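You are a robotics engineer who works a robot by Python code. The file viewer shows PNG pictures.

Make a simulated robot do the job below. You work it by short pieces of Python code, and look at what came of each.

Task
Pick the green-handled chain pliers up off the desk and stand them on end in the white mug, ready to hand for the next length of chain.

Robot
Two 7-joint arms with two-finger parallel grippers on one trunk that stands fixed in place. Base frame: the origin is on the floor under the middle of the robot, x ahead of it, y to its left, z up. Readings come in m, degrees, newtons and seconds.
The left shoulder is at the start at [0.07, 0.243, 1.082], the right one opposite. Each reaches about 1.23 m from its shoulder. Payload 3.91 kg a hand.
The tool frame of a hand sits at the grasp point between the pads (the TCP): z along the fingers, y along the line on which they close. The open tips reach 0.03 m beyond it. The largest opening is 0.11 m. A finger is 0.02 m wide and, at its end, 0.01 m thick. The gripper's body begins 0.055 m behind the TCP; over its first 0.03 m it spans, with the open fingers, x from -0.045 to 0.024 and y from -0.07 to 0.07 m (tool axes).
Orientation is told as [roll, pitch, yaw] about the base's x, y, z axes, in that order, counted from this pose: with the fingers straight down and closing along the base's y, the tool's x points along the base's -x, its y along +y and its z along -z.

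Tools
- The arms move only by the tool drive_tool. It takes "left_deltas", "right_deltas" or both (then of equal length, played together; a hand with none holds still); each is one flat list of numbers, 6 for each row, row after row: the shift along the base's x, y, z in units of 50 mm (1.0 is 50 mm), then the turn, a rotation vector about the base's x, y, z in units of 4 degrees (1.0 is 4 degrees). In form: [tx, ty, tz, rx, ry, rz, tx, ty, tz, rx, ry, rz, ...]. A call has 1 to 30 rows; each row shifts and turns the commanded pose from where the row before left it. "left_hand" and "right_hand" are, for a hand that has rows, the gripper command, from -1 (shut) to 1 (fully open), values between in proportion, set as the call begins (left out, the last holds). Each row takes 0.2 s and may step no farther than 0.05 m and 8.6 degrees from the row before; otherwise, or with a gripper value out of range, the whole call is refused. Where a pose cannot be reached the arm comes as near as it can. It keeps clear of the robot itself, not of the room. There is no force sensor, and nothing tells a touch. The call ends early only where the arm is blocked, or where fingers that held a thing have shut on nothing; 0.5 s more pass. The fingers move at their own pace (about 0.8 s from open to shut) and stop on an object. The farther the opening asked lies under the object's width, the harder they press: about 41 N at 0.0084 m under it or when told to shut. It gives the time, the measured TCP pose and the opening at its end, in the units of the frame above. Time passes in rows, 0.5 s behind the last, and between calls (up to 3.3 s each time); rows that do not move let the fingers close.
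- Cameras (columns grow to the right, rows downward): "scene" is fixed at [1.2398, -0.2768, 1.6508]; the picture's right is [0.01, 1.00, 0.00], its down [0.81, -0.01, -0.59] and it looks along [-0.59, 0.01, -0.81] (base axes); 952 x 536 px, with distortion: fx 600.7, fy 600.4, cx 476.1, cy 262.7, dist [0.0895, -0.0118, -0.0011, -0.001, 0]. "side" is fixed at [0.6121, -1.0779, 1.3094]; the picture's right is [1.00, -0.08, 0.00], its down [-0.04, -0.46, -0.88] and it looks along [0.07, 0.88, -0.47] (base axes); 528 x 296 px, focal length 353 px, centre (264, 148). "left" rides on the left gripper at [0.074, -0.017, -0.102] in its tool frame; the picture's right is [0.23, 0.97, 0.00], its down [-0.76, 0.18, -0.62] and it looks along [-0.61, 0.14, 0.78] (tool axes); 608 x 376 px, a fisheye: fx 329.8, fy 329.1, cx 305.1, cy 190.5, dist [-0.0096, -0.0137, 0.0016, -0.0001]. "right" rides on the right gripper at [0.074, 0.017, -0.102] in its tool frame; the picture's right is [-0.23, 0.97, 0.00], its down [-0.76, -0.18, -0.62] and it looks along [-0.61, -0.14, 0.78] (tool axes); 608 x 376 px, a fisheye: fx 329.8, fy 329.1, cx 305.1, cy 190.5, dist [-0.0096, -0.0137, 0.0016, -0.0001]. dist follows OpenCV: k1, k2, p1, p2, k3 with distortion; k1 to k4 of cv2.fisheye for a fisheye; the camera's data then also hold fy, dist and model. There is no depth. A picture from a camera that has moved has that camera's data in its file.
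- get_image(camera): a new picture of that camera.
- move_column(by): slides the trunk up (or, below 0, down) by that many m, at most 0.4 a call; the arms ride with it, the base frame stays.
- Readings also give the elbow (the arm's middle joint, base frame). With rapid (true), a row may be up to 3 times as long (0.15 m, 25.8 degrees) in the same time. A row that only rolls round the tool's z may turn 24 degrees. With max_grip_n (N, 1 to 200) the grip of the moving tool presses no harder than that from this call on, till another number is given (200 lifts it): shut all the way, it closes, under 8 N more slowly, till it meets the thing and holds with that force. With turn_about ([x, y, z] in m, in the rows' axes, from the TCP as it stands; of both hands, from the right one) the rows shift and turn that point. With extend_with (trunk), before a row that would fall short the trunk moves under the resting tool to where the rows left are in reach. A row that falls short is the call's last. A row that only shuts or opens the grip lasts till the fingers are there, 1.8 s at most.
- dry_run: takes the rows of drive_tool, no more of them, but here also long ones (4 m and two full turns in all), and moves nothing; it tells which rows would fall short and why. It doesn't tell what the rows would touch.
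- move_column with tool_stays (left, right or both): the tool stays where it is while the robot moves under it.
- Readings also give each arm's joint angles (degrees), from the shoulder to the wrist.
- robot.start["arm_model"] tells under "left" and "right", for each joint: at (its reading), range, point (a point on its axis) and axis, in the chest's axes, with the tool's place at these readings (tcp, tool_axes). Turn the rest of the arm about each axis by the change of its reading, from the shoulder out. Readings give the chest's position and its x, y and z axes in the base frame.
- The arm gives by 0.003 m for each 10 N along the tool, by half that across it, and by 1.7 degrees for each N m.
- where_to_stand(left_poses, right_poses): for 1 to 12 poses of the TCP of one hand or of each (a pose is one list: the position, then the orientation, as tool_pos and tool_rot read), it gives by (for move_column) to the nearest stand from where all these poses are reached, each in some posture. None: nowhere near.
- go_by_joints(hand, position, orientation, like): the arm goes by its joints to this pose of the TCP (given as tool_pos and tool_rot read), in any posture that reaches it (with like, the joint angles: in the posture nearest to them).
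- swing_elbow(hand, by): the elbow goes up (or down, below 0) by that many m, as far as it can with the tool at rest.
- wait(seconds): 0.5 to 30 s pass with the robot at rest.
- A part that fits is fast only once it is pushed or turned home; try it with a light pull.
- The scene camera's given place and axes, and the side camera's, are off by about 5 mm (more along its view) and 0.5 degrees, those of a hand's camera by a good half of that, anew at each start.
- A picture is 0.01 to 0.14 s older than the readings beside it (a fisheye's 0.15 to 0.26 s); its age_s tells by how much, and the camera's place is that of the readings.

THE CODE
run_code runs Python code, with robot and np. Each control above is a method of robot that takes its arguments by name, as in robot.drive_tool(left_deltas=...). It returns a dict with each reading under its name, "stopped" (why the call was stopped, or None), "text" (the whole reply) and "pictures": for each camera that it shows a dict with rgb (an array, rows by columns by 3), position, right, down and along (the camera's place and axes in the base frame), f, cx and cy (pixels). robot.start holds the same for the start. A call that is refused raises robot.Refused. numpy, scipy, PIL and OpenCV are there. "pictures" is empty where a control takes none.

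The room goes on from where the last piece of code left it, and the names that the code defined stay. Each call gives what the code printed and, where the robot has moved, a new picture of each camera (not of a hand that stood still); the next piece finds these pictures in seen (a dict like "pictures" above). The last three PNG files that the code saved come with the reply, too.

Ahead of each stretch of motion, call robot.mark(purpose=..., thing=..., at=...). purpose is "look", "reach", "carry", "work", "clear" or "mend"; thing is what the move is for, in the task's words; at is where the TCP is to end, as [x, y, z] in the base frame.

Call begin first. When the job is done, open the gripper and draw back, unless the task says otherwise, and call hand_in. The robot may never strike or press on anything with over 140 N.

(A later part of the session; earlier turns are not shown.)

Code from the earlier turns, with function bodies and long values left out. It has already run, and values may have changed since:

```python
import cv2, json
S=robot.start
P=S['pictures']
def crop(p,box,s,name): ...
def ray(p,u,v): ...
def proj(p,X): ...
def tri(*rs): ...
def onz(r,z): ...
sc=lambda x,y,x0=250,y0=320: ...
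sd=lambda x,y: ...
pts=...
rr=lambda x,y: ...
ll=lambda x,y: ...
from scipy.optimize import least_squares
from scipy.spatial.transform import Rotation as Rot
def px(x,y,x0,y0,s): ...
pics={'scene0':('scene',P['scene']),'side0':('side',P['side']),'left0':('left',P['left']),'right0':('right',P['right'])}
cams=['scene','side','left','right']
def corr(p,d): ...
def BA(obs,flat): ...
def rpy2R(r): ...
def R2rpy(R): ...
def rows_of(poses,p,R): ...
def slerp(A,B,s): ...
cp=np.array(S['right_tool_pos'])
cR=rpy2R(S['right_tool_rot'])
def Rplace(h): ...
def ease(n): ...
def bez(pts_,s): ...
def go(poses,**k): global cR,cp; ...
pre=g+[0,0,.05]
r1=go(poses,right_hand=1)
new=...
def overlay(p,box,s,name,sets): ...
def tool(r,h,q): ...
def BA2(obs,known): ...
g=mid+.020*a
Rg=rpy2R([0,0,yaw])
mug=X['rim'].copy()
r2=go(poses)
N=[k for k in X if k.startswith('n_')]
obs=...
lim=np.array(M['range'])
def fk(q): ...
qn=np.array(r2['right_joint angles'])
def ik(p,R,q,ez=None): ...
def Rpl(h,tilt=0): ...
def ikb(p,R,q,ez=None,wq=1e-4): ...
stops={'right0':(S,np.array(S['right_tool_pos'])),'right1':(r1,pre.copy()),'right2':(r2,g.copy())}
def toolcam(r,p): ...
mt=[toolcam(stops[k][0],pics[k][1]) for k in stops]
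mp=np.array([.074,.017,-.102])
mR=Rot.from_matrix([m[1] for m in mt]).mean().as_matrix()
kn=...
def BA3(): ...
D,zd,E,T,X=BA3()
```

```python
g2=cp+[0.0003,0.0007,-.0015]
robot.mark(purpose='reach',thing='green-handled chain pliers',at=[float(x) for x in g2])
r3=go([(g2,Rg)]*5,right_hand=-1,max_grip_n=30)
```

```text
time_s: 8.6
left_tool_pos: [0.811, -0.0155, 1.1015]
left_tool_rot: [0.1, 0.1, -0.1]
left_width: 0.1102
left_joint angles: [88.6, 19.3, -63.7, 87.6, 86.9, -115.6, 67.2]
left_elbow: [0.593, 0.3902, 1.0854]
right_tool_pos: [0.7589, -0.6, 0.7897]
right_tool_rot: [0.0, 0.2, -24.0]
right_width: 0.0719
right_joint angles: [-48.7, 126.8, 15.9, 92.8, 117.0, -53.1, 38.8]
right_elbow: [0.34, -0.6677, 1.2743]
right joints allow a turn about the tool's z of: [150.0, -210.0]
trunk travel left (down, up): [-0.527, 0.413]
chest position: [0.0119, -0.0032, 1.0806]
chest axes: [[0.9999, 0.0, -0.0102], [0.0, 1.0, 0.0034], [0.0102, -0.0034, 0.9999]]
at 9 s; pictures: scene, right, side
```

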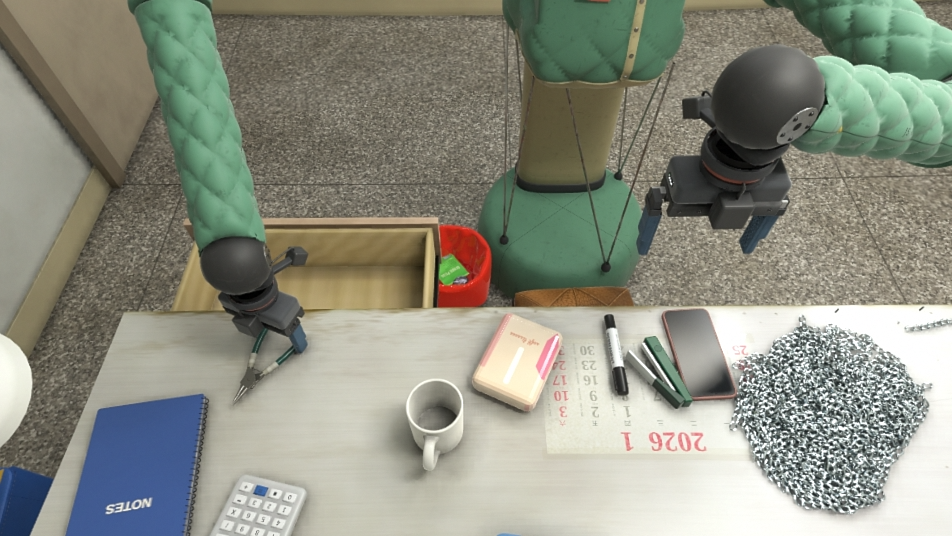

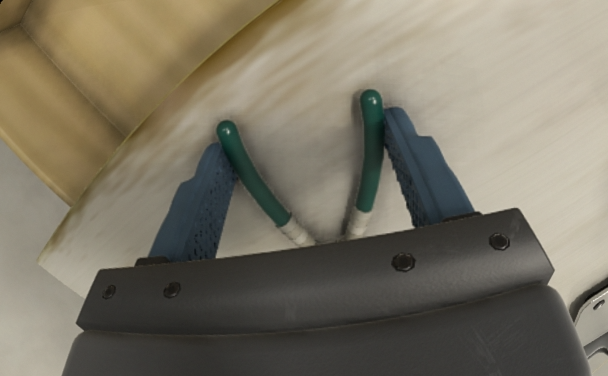

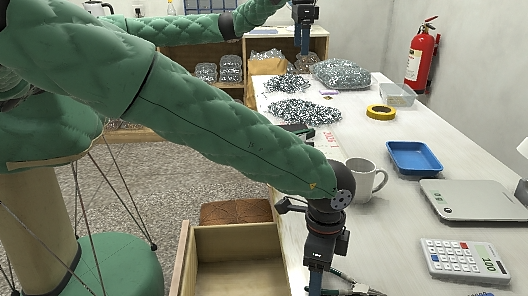

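```python
P4={c:robot.get_image(camera=c)['pictures'][c] for c in ('scene','right','side')}
mug=X['rim'].copy()
qn=np.array(r3['right_joint angles'])
lift=cp+[.012,.012,.09]
ql,_=ikb(lift,Rg,qn,1.30);print(ql.round(0))
tipT=np.array([-.125,0,.026])
def plan(h,t,n=22,ez=1.29):
    Rp=Rpl(h,t);above=mug+[0,0,.03]-Rp@tipT
    qa,c=ikb(above,Rp,np.r_[ql[:4],130,30,150],ez)
    ps=[fk(ql+(qa-ql)*s)[:2] for s in ease(n)]
    ps=[(p,Rot.from_matrix(R).as_matrix()) for p,R in ps];ps[-1]=(above,Rp)
    return ps,qa,c,above,Rp
for h,t in ((15,10),(20,10),(25,10),(30,10),(20,5),(25,5),(20,0)):
    ps,qa,c,above,Rp=plan(h,t)
    low=above-[0,0,.117]
    tx=robot.dry_run(right_deltas=rows_of([(lift,Rg)]+ps+[(low,Rp),(low-.07*Rp[:,2]+[0,0,.03],Rp)],cp,cR))['text']
    print(h,t,qa.round(0),round(c,4),tx)
ps,qa,c,above,Rp=plan(22,10)
for p,R in ps[::2]: print(p,R2rpy(R).round(0),p+R@tipT)
crop(P4['scene'],(210,300,330,420),8,'a.png')
```

```text
[-44. 128.  18.  91. 120. -60.  38.]
15 10 [-49. 132.  30. 108. 161.  32. 138.] 0.0004 every row is in reach
20 10 [-50. 130.  31. 106. 152.  27. 144.] 0.0 every row is in reach
25 10 [-50. 130.  30. 105. 139.  23. 155.] 0.0 every row is in reach
30 10 [-50. 129.  30. 103. 122.  20. 169.] 0.0002 every row is in reach
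20 5 [-50. 130.  28. 108. 144.  33. 150.] 0.0 every row is in reach
25 5 [-49. 130.  27. 106. 132.  30. 161.] 0.0 every row is in reach
20 0 [-50. 130.  26. 109. 139.  40. 155.] 0.0 every row is in reach
[ 0.7756 -0.5858  0.8778] [  0.  -0. -25.] [ 0.8892 -0.6382  0.8524]
[ 0.786  -0.5697  0.8769] [  4.  -2. -30.] [ 0.8962 -0.6304  0.8551]
[ 0.804  -0.5408  0.8776] [ 11.  -3. -39.] [ 0.9055 -0.616   0.8589]
[ 0.8265 -0.5033  0.883 ] [ 21.  -1. -51.] [ 0.9126 -0.5951  0.8615]
[ 0.8501 -0.4622  0.8952] [ 31.   6. -64.] [ 0.915  -0.5665  0.8605]
[ 0.8717 -0.4228  0.9142] [ 40.  18. -77.] [ 0.9137 -0.5287  0.8565]
[ 0.8891 -0.3897  0.9377] [ 45.  34. -87.] [ 0.9116 -0.4827  0.8532]
[ 0.9013 -0.3651  0.9623] [ 46.  50. -98.] [ 0.9109 -0.4334  0.8548]
[ 0.9085 -0.3491  0.9841] [  41.   65. -110.] [ 0.9124 -0.3885  0.8627]
[ 0.9118 -0.3402  1.0004] [  26.   75. -129.] [ 0.9147 -0.3549  0.8736]
[ 0.9129 -0.3363  1.0092] [   4.   80. -153.] [ 0.9164 -0.3368  0.8816]
at 9 s; pictures: scene, side, a.png
```

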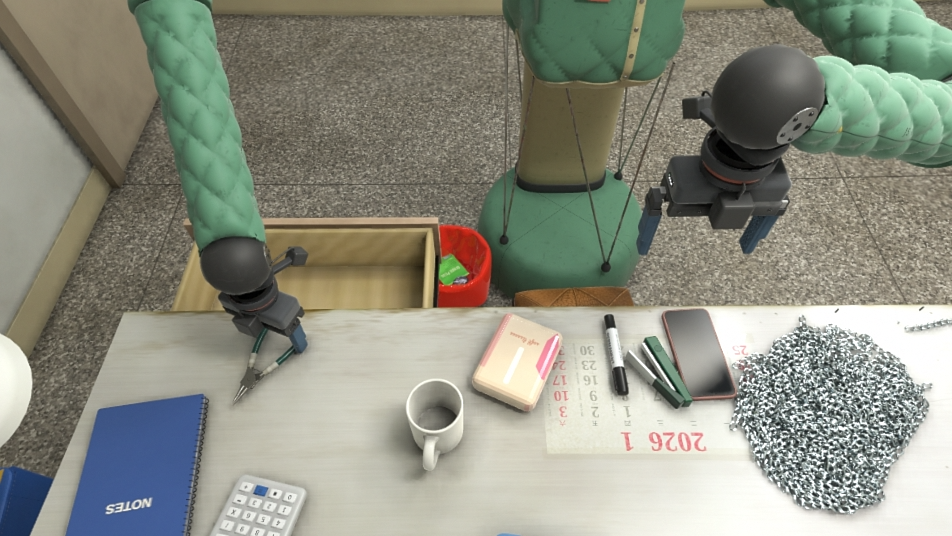

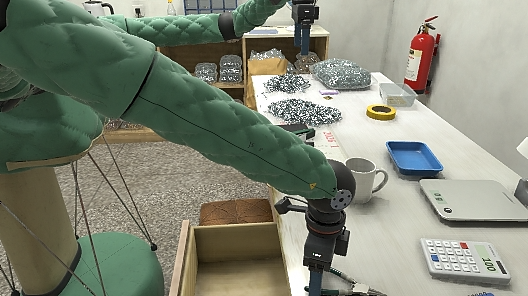

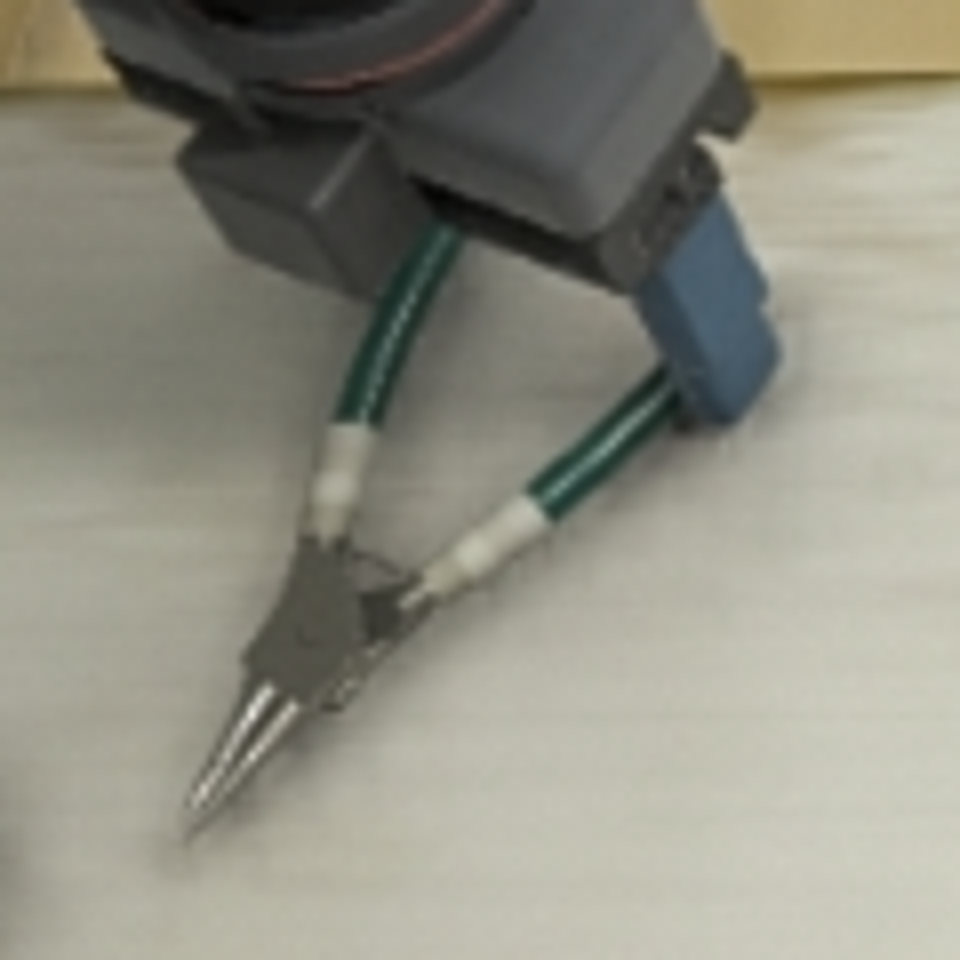

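```python
lift=cp+[.025,.03,.145]
robot.mark(purpose='carry',thing='green-handled chain pliers',at=[float(x) for x in lift])
r4=go([(bez([cp,cp+[0,0,.09],lift],s),Rg) for s in ease(9)])
crop(seen['scene'],(200,270,340,400),7,'a.png')
crop(seen['side'],(280,140,420,260),7,'b.png')
```

```text
time_s: 10.8
left_tool_pos: [0.8111, -0.0156, 1.1014]
left_tool_rot: [0.1, 0.1, -0.1]
left_width: 0.1102
left_joint angles: [88.7, 19.3, -63.6, 87.5, 86.9, -115.6, 67.2]
left_elbow: [0.593, 0.3902, 1.0854]
right_tool_pos: [0.7848, -0.5708, 0.9347]
right_tool_rot: [0.1, 0.3, -24.0]
right_width: 0.0718
right_joint angles: [-39.3, 129.6, 18.3, 91.9, 122.0, -64.2, 38.5]
right_elbow: [0.3188, -0.6517, 1.332]
right joints allow a turn about the tool's z of: [150.0, -210.0]
trunk travel left (down, up): [-0.527, 0.413]
chest position: [0.0122, -0.0031, 1.0799]
chest axes: [[0.9999, -0.0001, -0.0104], [0.0001, 1.0, 0.0032], [0.0104, -0.0032, 0.9999]]
at 11 s; pictures: scene, right, side, a.png, b.png
```

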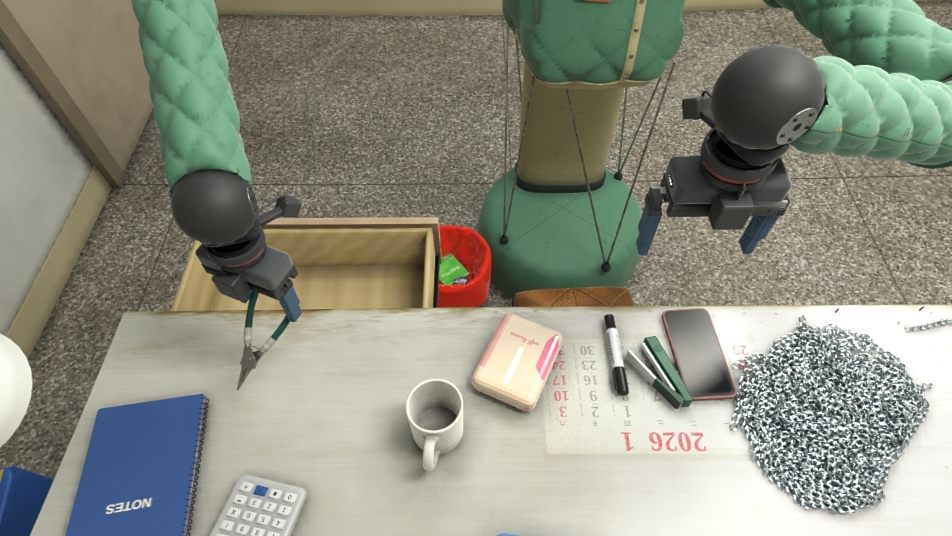

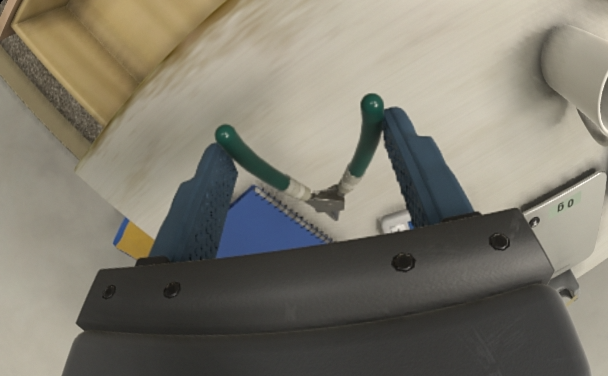

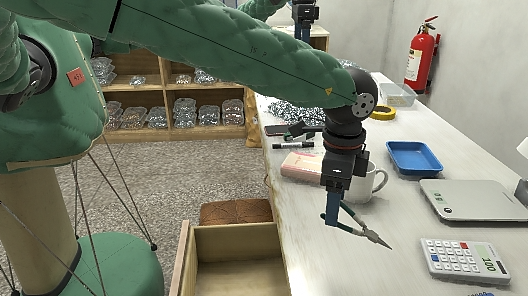

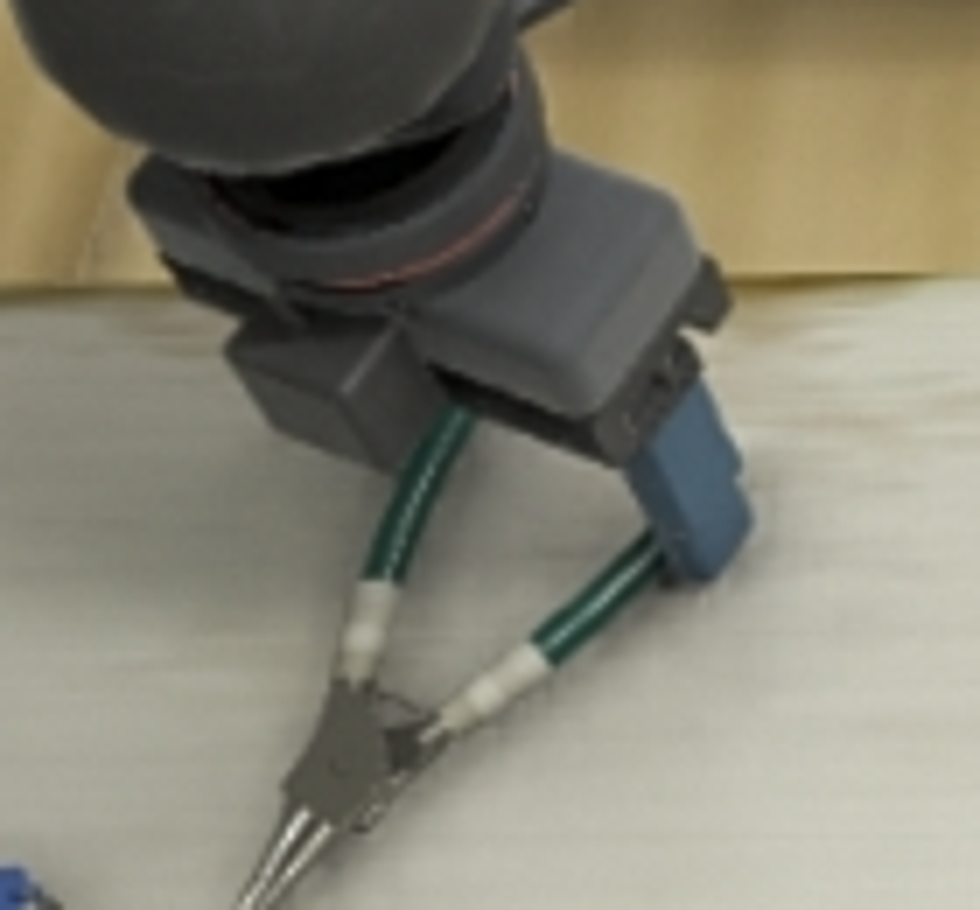

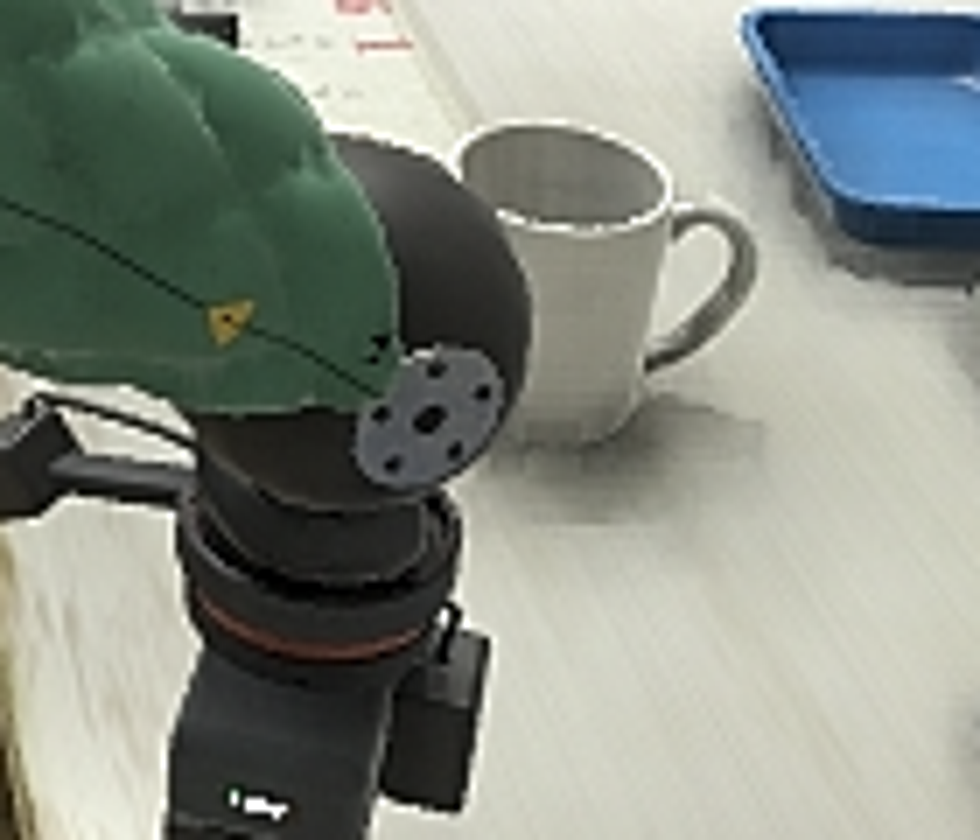

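```python
P5a=dict(seen)
P5={c:robot.get_image(camera=c)['pictures'][c] for c in ('scene','right','side')}
for c in P5: print(c,(np.abs(cv2.blur(P5[c]['rgb'].astype(float)-P5a[c]['rgb'],(3,3))).max(2)>30).sum())
print(list(r4['pictures']))
crop(P5['scene'],(210,280,330,400),8,'a.png')
crop(P5['side'],(305,185,405,260),10,'b.png')
crop(P5['right'],(190,80,430,240),5,'c.png')
```

```text
scene 0
right 0
side 0
[]
at 11 s; pictures: a.png, b.png, c.png
```

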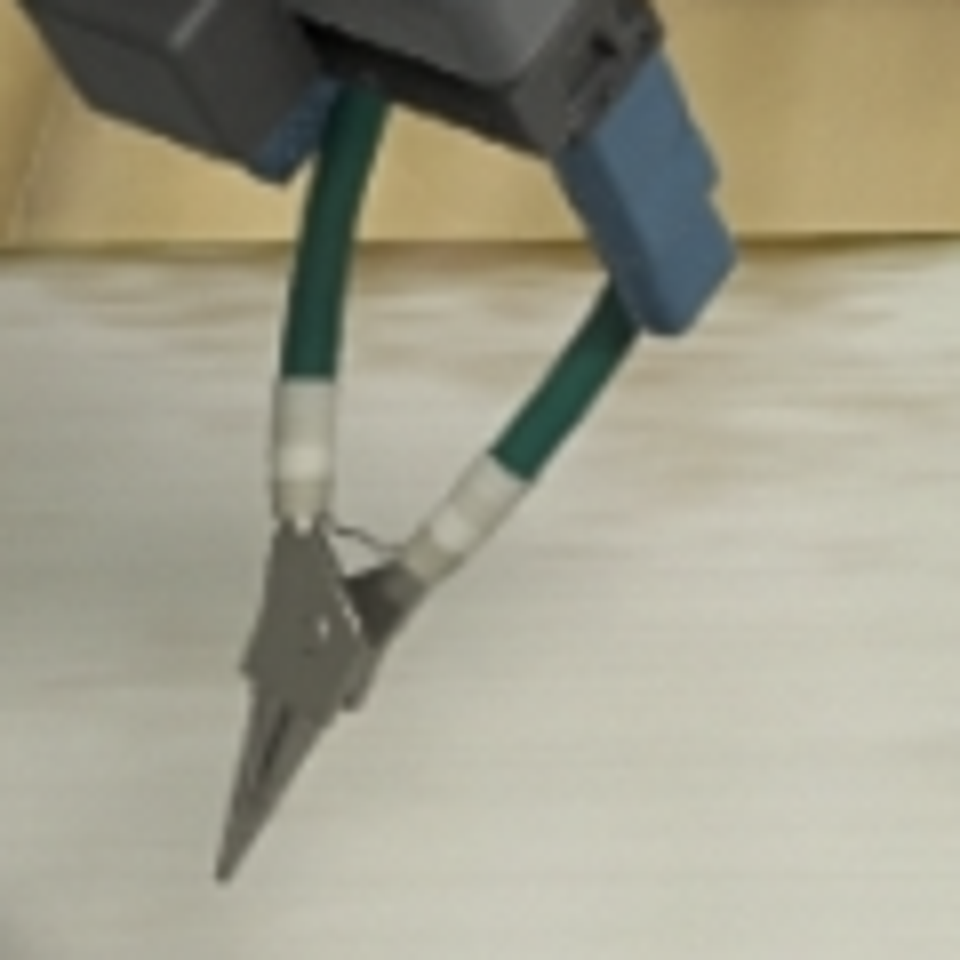

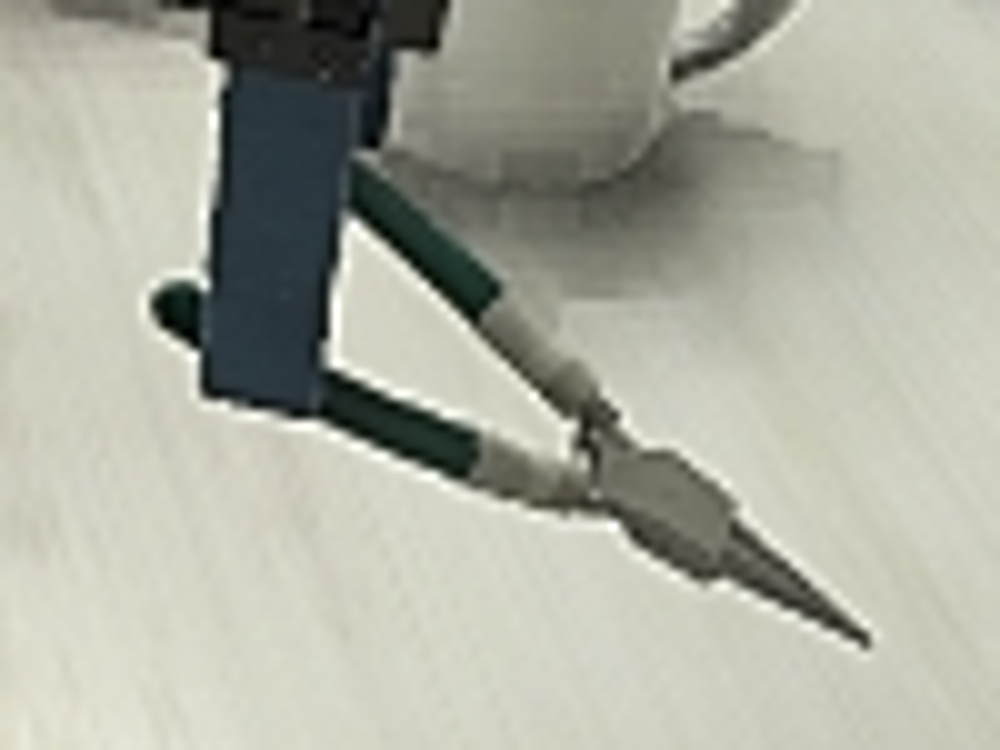

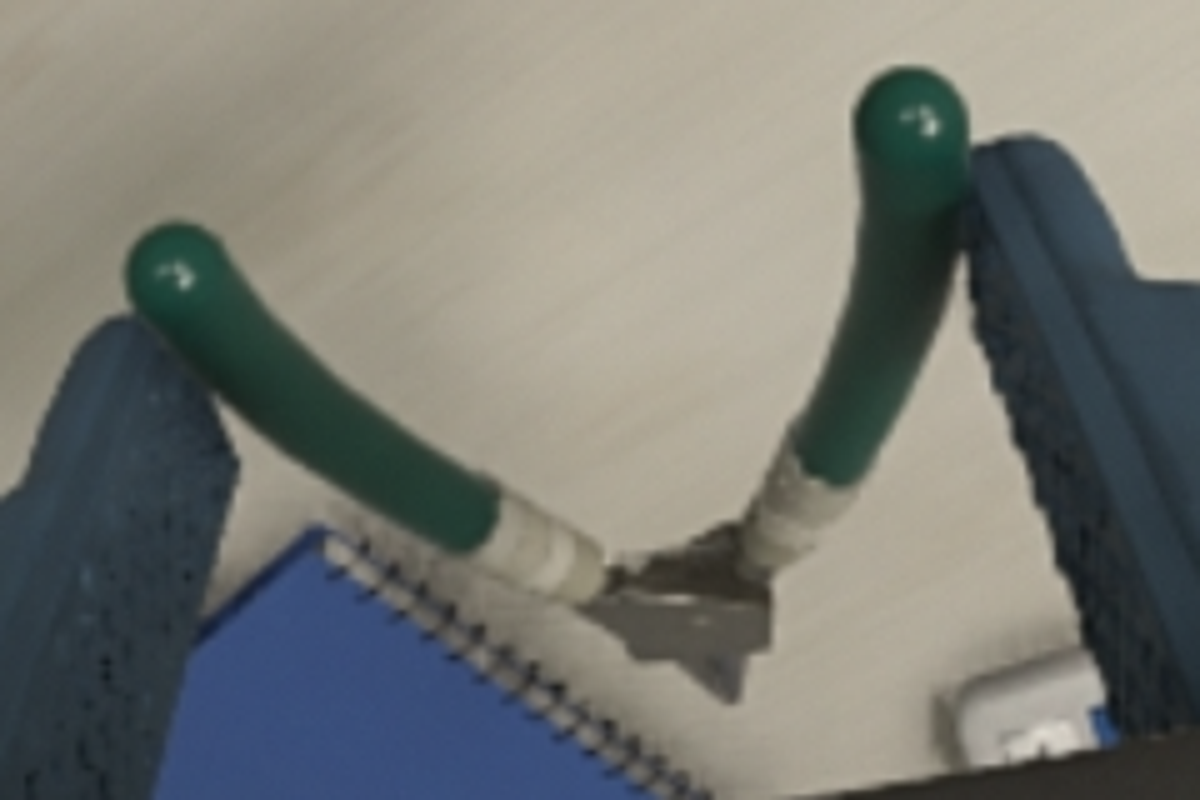

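```python
C={c:corr(P5[c],D[c]) for c in P5}
tp=np.array(r4['right_tool_pos']);tR=rpy2R(r4['right_tool_rot'])
H={}
for k,(a_,b_,c_) in {'tip':((221,881),(869,644),(734,700)),'wA':((308,379),(476,455),(470,512)),'wB':((511,468),(490,305),(828,455)),'eA':(None,(177,305),(176,271))}.items():
    rs=[ray(C['side'],*px(*b_,305,185,10)),ray(C['right'],*px(*c_,190,80,5))]+([ray(C['scene'],*px(*a_,210,280,8))] if a_ else [])
    w,e=tri(*rs);H[k]=tR.T@(w-tp);print(k,w,H[k],e)
ax=H['tip']-(H['wA']+H['wB'])/2;print(np.linalg.norm(ax),np.degrees(np.arctan2(ax[2],-ax[0])),np.degrees(np.arctan2(ax[1],-ax[0])))
tipT=H['tip'].copy()
ql=np.array(r4['right_joint angles'])
def plan(h,t,n=20,ez=1.30,up=.035):
    Rp=Rpl(h,t);above=mug+[0,0,up]-Rp@tipT
    qa,c=ikb(above,Rp,np.r_[ql[:4],130,10,150],ez,wq=1e-3)
    p0,Ra=fk(ql)[:2];p1,Rb=fk(qa)[:2];ps=[]
    e0=Rot.from_matrix(cR@Ra.T).as_rotvec();e1=Rot.from_matrix(Rp@Rb.T).as_rotvec()
    for s in ease(n):
        p,R=fk(ql+(qa-ql)*s)[:2]
        ps.append((p+(1-s)*(cp-p0)+s*(above-p1)+[0,0,.03*np.sin(np.pi*s)],(Rot.from_rotvec((1-s)*e0+s*e1)*Rot.from_matrix(R)).as_matrix()))
    return ps,qa,c,above,Rp
for t in (25,30):
  for h in (20,25,30,35,40,45,50,60):
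    ps,qa,c,above,Rp=plan(h,t)
    low=above-[0,0,.122];tail=[(low,Rp),(low-.07*Rp[:,2]+[0,0,.03],Rp)]
    tx=robot.dry_run(right_deltas=rows_of(ps+tail,cp,cR))['text']
    ps2=[(cp+(above-cp)*s,slerp(cR,Rp,s)) for s in ease(20)]
    tx2=robot.dry_run(right_deltas=rows_of(ps2+tail,cp,cR))['text']
    print(h,t,qa.round(0),round(c,4),tx[:90],'|',tx2[:90])
```

```text
tip [ 0.8856 -0.6143  0.8436] [-0.1103  0.0011  0.0905] [0.0004, 0.0007, 0.0005]
wA [ 0.8088 -0.6038  0.885 ] [-0.0356 -0.0204  0.0495] [0.0014, 0.0011, 0.0013]
wB [ 0.8257 -0.5647  0.8854] [-0.0351  0.0221  0.0491] [0.0006, 0.0002, 0.0005]
eA [ 0.7569 -0.5923  0.9126] [ 0.0166 -0.0311  0.0221] [0.0004, 0.0004]
0.08545956347332456 28.830810603026993 0.1989678150699403
20 25 [-37. 140.  15. 109. 161.  15. 148.] 0.042 every row is in reach | every row is in reach
25 25 [-39. 134.  21. 107. 161.   9. 140.] 0.0149 every row is in reach | every row is in reach
30 25 [-42. 129.  27. 105. 161.   3. 134.] 0.0026 every row is in reach | every row is in reach
35 25 [-46. 126.  33. 103. 160.  -3. 129.] 0.0016 every row is in reach | every row is in reach
40 25 [-50. 123.  38. 101. 161. -10. 124.] 0.0085 every row is in reach | every row is in reach
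45 25 [-54. 121.  44.  99. 161. -16. 120.] 0.0205 right hand would fall short: row 21 (row 21: joint 1, 5 at its end (1 is at the shoulder); | right hand would fall short: row 21 (row 21: joint 1, 5 at its end (1 is at the shoulder);
50 25 [-58. 120.  50.  96. 161. -23. 116.] 0.0354 right hand would fall short: row 21 (row 21: joint 1, 5 at its end (1 is at the shoulder); | right hand would fall short: row 21 (row 21: joint 1, 5 at its end (1 is at the shoulder);
60 25 [-63. 120.  56.  91. 161. -35. 111.] 0.6444 right hand would fall short: row 21, 22 (row 21: joint 1, 5 at its end (1 is at the should | right hand would fall short: row 21, 22 (row 21: joint 1, 5 at its end (1 is at the should
20 30 [-36. 144.  14. 106. 161.  10. 152.] 0.0735 every row is in reach | every row is in reach
25 30 [-38. 139.  18. 105. 161.   5. 145.] 0.0339 every row is in reach | every row is in reach
30 30 [-41. 134.  24. 103. 130.  -1. 169.] 0.0124 every row is in reach | every row is in reach
35 30 [-46. 128.  33. 101. 135.  -8. 157.] 0.0004 every row is in reach | every row is in reach
40 30 [-47. 128.  33.  99. 160. -12. 129.] 0.0011 every row is in reach | every row is in reach
45 30 [-50. 126.  38.  97. 161. -18. 123.] 0.0045 every row is in reach | every row is in reach
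50 30 [-53. 124.  43.  95. 161. -24. 119.] 0.0119 every row is in reach | every row is in reach
60 30 [-61. 123.  52.  90. 161. -36. 112.] 0.0335 right hand would fall short: row 21 (row 21: joint 1, 5 at its end (1 is at the shoulder); | right hand would fall short: row 21 (row 21: joint 1, 5 at its end (1 is at the shoulder);
at 11 s; pictures: scene, side
```

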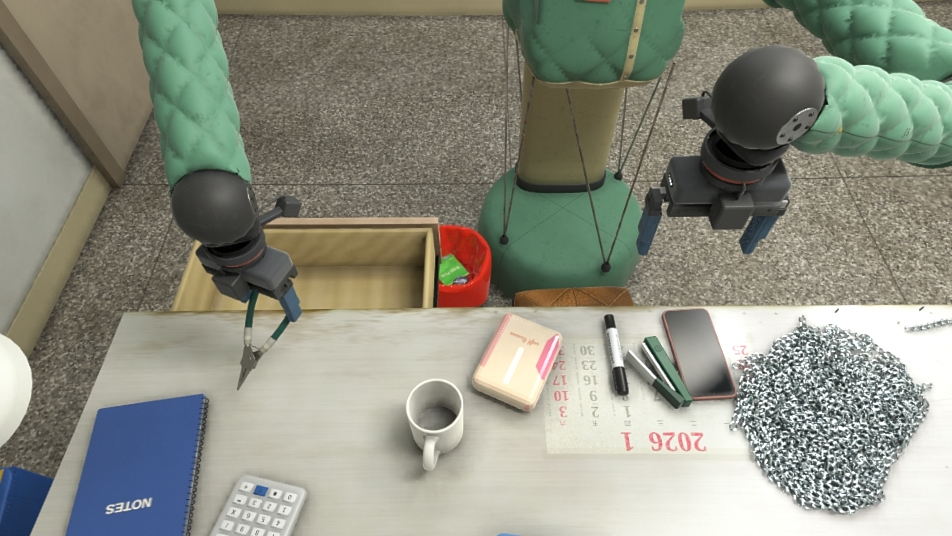

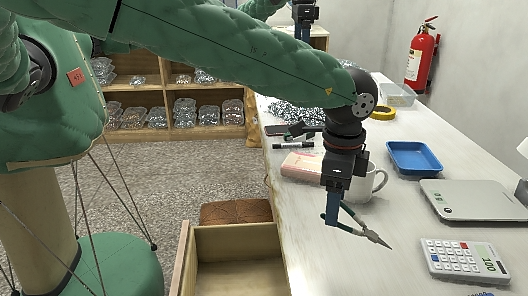

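```python
def plan2(h,t,n=22,up=.03):
    Rp=Rpl(h,t);above=mug+[0,0,up]-Rp@tipT
    ps=[(cp+(above-cp)*s+[0,0,.03*np.sin(np.pi*s)],slerp(cR,Rp,s)) for s in ease(n)]
    return ps,above,Rp
for h in (40,45,50,55,60,65):
    ps,above,Rp=plan2(h,38)
    low=above-[0,0,.12];tail=[(low,Rp),(low-.05*Rp[:,2]+[0,0,.02],Rp),(low-.12*Rp[:,2]+[0,0,.05],Rp)]
    qa,c=ikb(above,Rp,np.r_[ql[:4],140,-20,130],1.32);qb,c2=ikb(low,Rp,qa,1.27)
    print(h,qa.round(0),qb.round(0),round(c+c2,4),robot.dry_run(right_deltas=rows_of(ps+tail,cp,cR))['text'][:100])
ps,above,Rp=plan2(45,38)
print(np.linalg.norm(np.array(rows_of(ps,cp,cR)).reshape(-1,6)[:,3:],axis=1).max()*4)
for p,R in ps[1::2]: print(p,p+R@tipT)
```

```text
40 [-47. 133.  33.  96. 148. -18. 144.] [-56. 133.  32.  96. 159. -10. 128.] 0.0 every row is in reach
45 [-47. 133.  32.  94. 160. -22. 129.] [-58. 131.  36.  94. 161. -15. 122.] 0.0014 every row is in reach
50 [-49. 132.  36.  92. 161. -27. 124.] [-61. 130.  39.  92. 161. -21. 117.] 0.0069 every row is in reach
55 [-52. 130.  39.  90. 161. -32. 120.] [-63. 129.  43.  90. 161. -26. 113.] 0.0169 every row is in reach
60 [-55. 130.  43.  88. 161. -37. 116.] [-63. 129.  43.  89. 161. -31. 110.] 0.4654 every row is in reach
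65 [-57. 129.  46.  86. 161. -43. 112.] [-63. 130.  44.  88. 161. -35. 107.] 1.7351 every row is in reach
8.065278671572004
[ 0.7901 -0.5645  0.9373] [ 0.8889 -0.6107  0.8453]
[ 0.7982 -0.5496  0.9492] [ 0.8903 -0.6003  0.8527]
[ 0.8102 -0.5273  0.9662] [ 0.8914 -0.5829  0.8629]
[ 0.8251 -0.4997  0.9851] [ 0.8919 -0.5577  0.8731]
[ 0.8417 -0.4689  1.0022] [ 0.8922 -0.5247  0.881 ]
[ 0.8589 -0.4371  1.0148] [ 0.8934 -0.4854  0.8851]
[ 0.8755 -0.4064  1.0219] [ 0.8966 -0.4429  0.8857]
[ 0.8904 -0.3788  1.0248] [ 0.9021 -0.4018  0.8845]
[ 0.9024 -0.3564  1.0255] [ 0.9087 -0.367   0.8833]
[ 0.9105 -0.3415  1.0255] [ 0.9143 -0.3432  0.8829]
[ 0.9134 -0.3361  1.0254] [ 0.9166 -0.3344  0.8828]
at 11 s; pictures: scene, side
```

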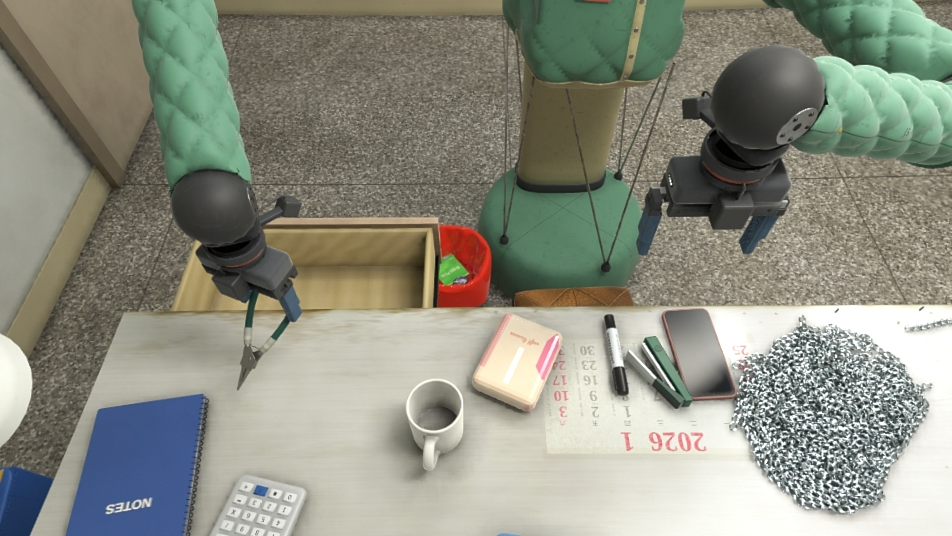

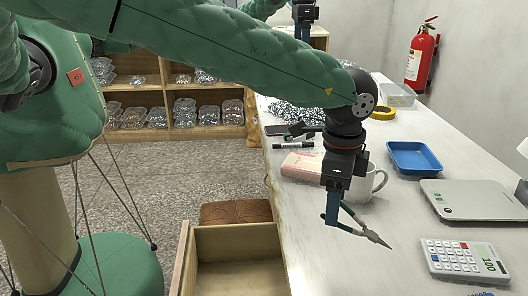

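```python
robot.mark(purpose='carry',thing='green-handled chain pliers',at=[float(x) for x in above])
r5=go(ps)
P6={c:robot.get_image(camera=c)['pictures'][c] for c in ('scene','right','side')}
C={c:corr(P6[c],D[c]) for c in P6}
tp=np.array(r5['right_tool_pos']);tR=rpy2R(r5['right_tool_rot'])
th=np.linspace(0,2*np.pi,24,endpoint=False);ring=mug+.038*np.stack([np.cos(th),np.sin(th),0*th],1)
Wp=[tp+tR@H[k] for k in H]
for c,box,s,n in (('scene',(370,320,510,470),6,'a.png'),('side',(310,70,420,210),7,'b.png'),('right',(190,80,430,260),5,'c.png')):
    overlay(P6[c],box,s,n,[(proj(C[c],Wp),'red'),(proj(C[c],ring),'blue')])
```

```text
time_s: 15.5
left_tool_pos: [0.811, -0.0154, 1.1017]
left_tool_rot: [0.1, 0.1, -0.1]
left_width: 0.1102
left_joint angles: [88.7, 19.3, -63.6, 87.6, 86.9, -115.6, 67.3]
left_elbow: [0.5922, 0.3927, 1.0867]
right_tool_pos: [0.909, -0.3364, 1.0295]
right_tool_rot: [-0.2, 52.0, -134.9]
right_width: 0.0718
right_joint angles: [-48.6, 129.2, 38.3, 96.0, 145.4, -23.4, 141.0]
right_elbow: [0.3593, -0.6496, 1.3004]
right joints allow a turn about the tool's z of: [40.0, -330.0]
trunk travel left (down, up): [-0.527, 0.413]
chest position: [0.0125, -0.0025, 1.0802]
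chest axes: [[0.9999, 0.0, -0.0107], [0.0, 1.0, 0.0027], [0.0107, -0.0027, 0.9999]]
at 15 s; pictures: scene, right, side, a.png, b.png, c.png
```

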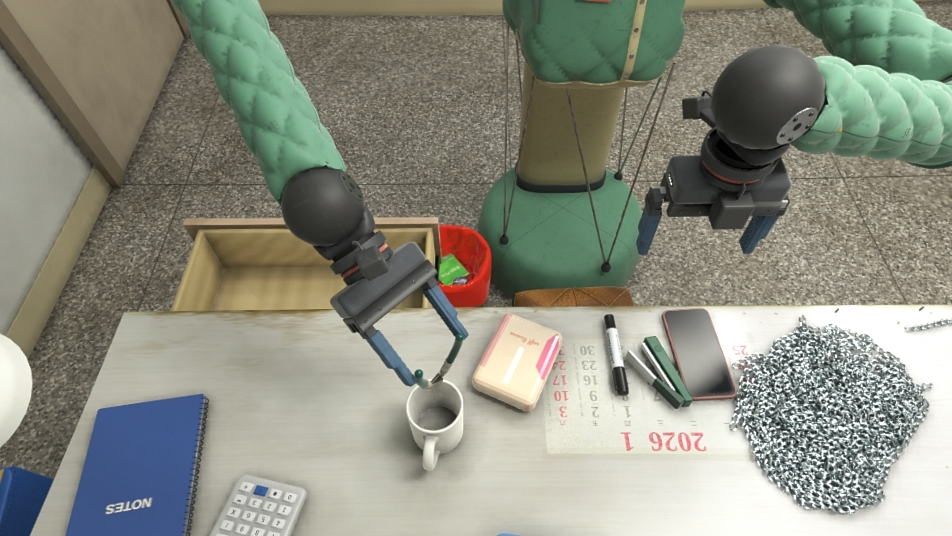

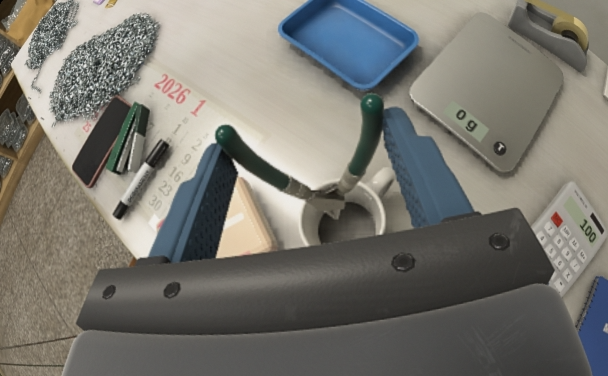

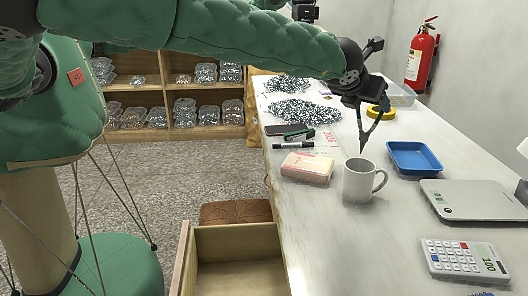

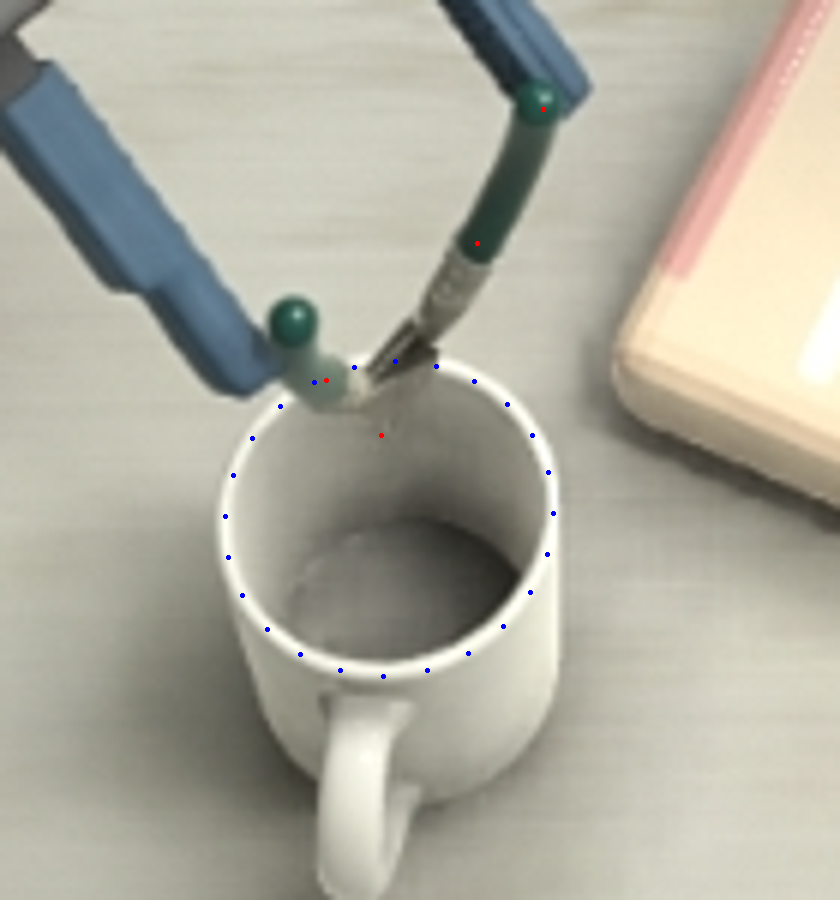

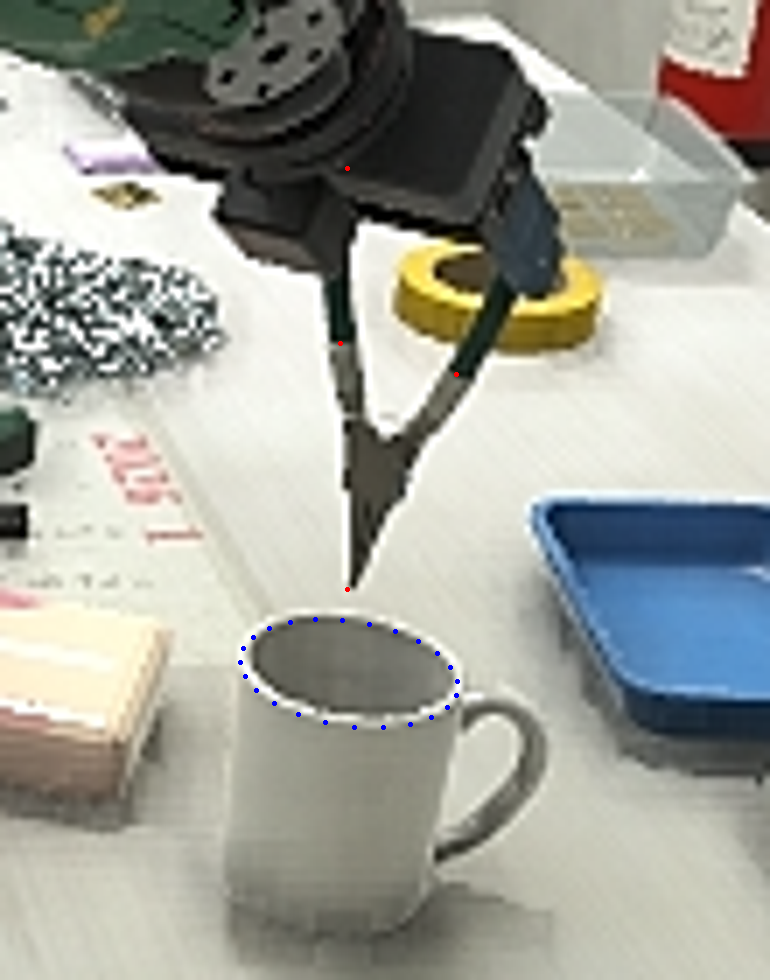

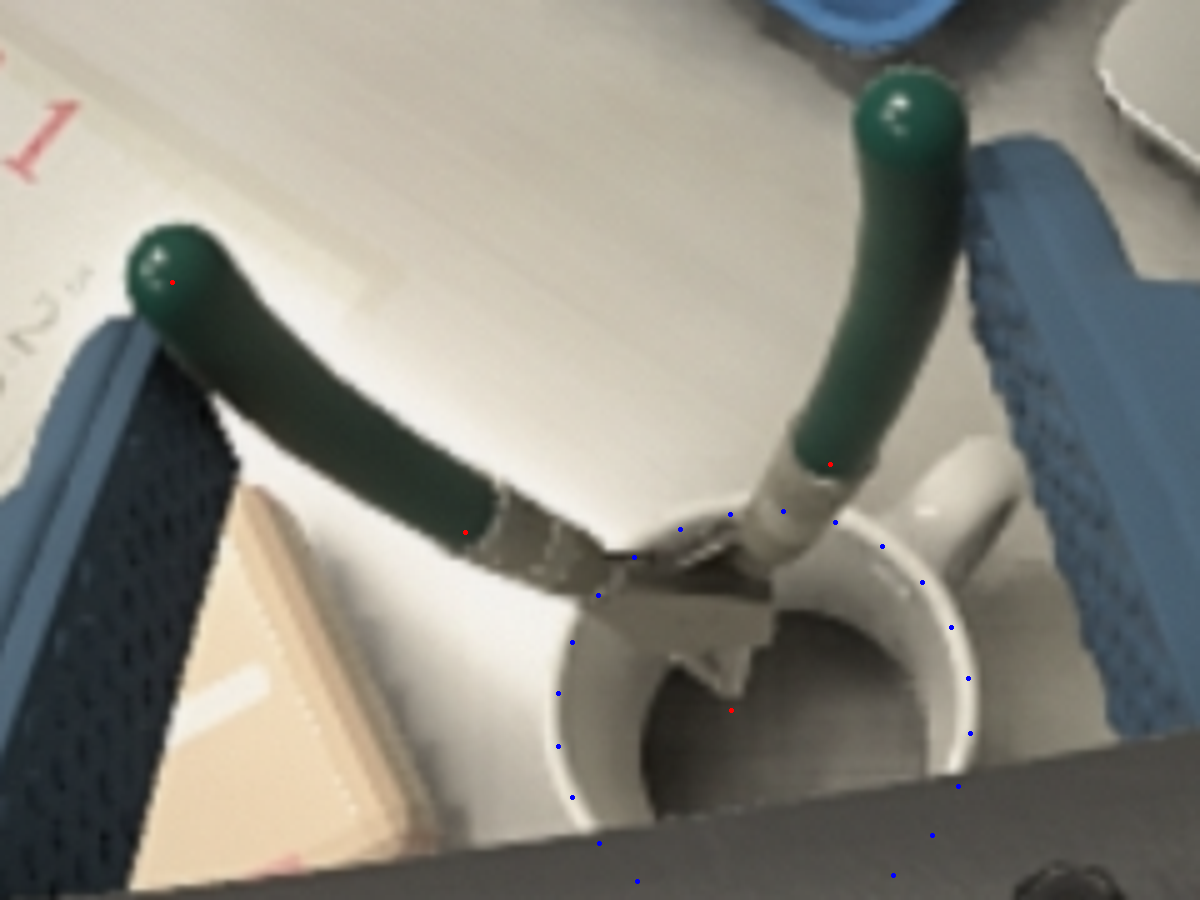

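```python
w,e=tri(ray(C['scene'],*px(386,430,370,320,6)),ray(C['side'],*px(352,590,310,70,7)),ray(C['right'],*px(733,697,190,80,5)));print('tip',w,e,tp+tR@tipT,cp+cR@tipT)
def fitc(rs,x0):
    def f(v): return [np.linalg.norm(onz(r,v[2])[:2]-v[:2])-v[3] for r in rs]
    s=least_squares(f,x0);return s.x,np.abs(s.fun).max()
Cs=corr(P['scene'],D['scene'])
bs=[ray(Cs,*px(*q,380,360,8)) for q in [(465,371),(400,390),(340,430),(308,490),(540,388),(600,435)]]
bh=[ray(C['right'],*px(*q,190,80,5)) for q in [(641,755),(660,685),(652,815),(800,611),(870,636),(915,695),(928,760)]]
print('bottom',fitc(bs+bh,np.r_[mug[:2],.766,.035]))
for R_ in (.033,.035,.036):
    s=least_squares(lambda z:[np.linalg.norm(onz(r,z[0])[:2]-mug[:2])-R_ for r in bs],[.766]);s2=least_squares(lambda v:[np.linalg.norm(onz(r,v[2])[:2]-v[:2])-R_ for r in bh],np.r_[mug[:2],.766]);print(R_,s.x,s2.x)
rs_=[ray(Cs,*px(*q,380,360,8)) for q in [(220,385),(657,340),(450,158),(430,574)]]+[ray(C['right'],*px(*q,190,80,5)) for q in [(552,700),(585,825),(967,720),(920,575),(840,515),(690,515)]]+[ray(C['side'],*px(*q,310,70,7)) for q in [(243,660),(458,682),(330,617),(370,722)]]
print('rim',fitc(rs_,np.r_[mug,.038]))
```

```text
tip [ 0.9129 -0.3338  0.8872] [0.0019, 0.0013, 0.0011] [ 0.912  -0.3345  0.8869] [ 0.9166 -0.3344  0.8828]
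bottom (array([ 0.9174, -0.3333,  0.7693,  0.0334]), np.float64(0.0015262936607448666))
0.033 [0.7677] [ 0.9169 -0.3337  0.7759]
0.035 [0.7618] [ 0.9181 -0.3313  0.7532]
0.036 [0.7589] [ 0.9186 -0.3301  0.7419]
rim (array([ 0.9169, -0.3339,  0.8541,  0.0379]), np.float64(0.0013932724452175582))
at 15 s; pictures: none, as the robot has not moved
```

```python
low=cp+[.0045,.0015,-.118]
ps=[(bez([cp,low+[0,0,.04],low],s),cR) for s in ease(12)]
print(robot.dry_run(right_deltas=rows_of(ps,cp,cR))['text'])
robot.mark(purpose='carry',thing='green-handled chain pliers',at=[float(x) for x in low])
r6=go(ps)
P7={c:robot.get_image(camera=c)['pictures'][c] for c in ('scene','right','side')}
C={c:corr(P7[c],D[c]) for c in P7}
tp=np.array(r6['right_tool_pos']);tR=rpy2R(r6['right_tool_rot'])
Wp=[tp+tR@H[k] for k in H];print(Wp)
for c,box,s,n in (('scene',(370,330,510,480),6,'a.png'),('side',(310,100,420,210),8,'b.png'),('right',(190,80,430,260),5,'c.png')):
    overlay(P7[c],box,s,n,[(proj(C[c],Wp),'red'),(proj(C[c],ring),'blue')])
```

```text
every row is in reach
time_s: 18.3
left_tool_pos: [0.8108, -0.0154, 1.1017]
left_tool_rot: [0.1, 0.1, -0.1]
left_width: 0.1102
left_joint angles: [88.7, 19.3, -63.6, 87.6, 86.9, -115.6, 67.3]
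left_elbow: [0.592, 0.3895, 1.0859]
right_tool_pos: [0.9161, -0.3355, 0.9099]
right_tool_rot: [-0.1, 52.3, -134.9]
right_width: 0.0718
right_joint angles: [-59.8, 128.4, 41.1, 95.4, 145.2, -16.8, 135.1]
right_elbow: [0.3913, -0.6498, 1.2356]
right joints allow a turn about the tool's z of: [50.0, -310.0]
trunk travel left (down, up): [-0.527, 0.413]
chest position: [0.0125, -0.0026, 1.0802]
chest axes: [[0.9999, 0.0, -0.0107], [0.0, 1.0, 0.0028], [0.0107, -0.0028, 0.9999]]
[array([ 0.9197, -0.3332,  0.7673]), array([ 0.9138, -0.3088,  0.8515]), array([ 0.944 , -0.3387,  0.852 ]), array([ 0.9136, -0.294 ,  0.9096])]
at 18 s; pictures: scene, right, side, a.png, b.png, c.png
```

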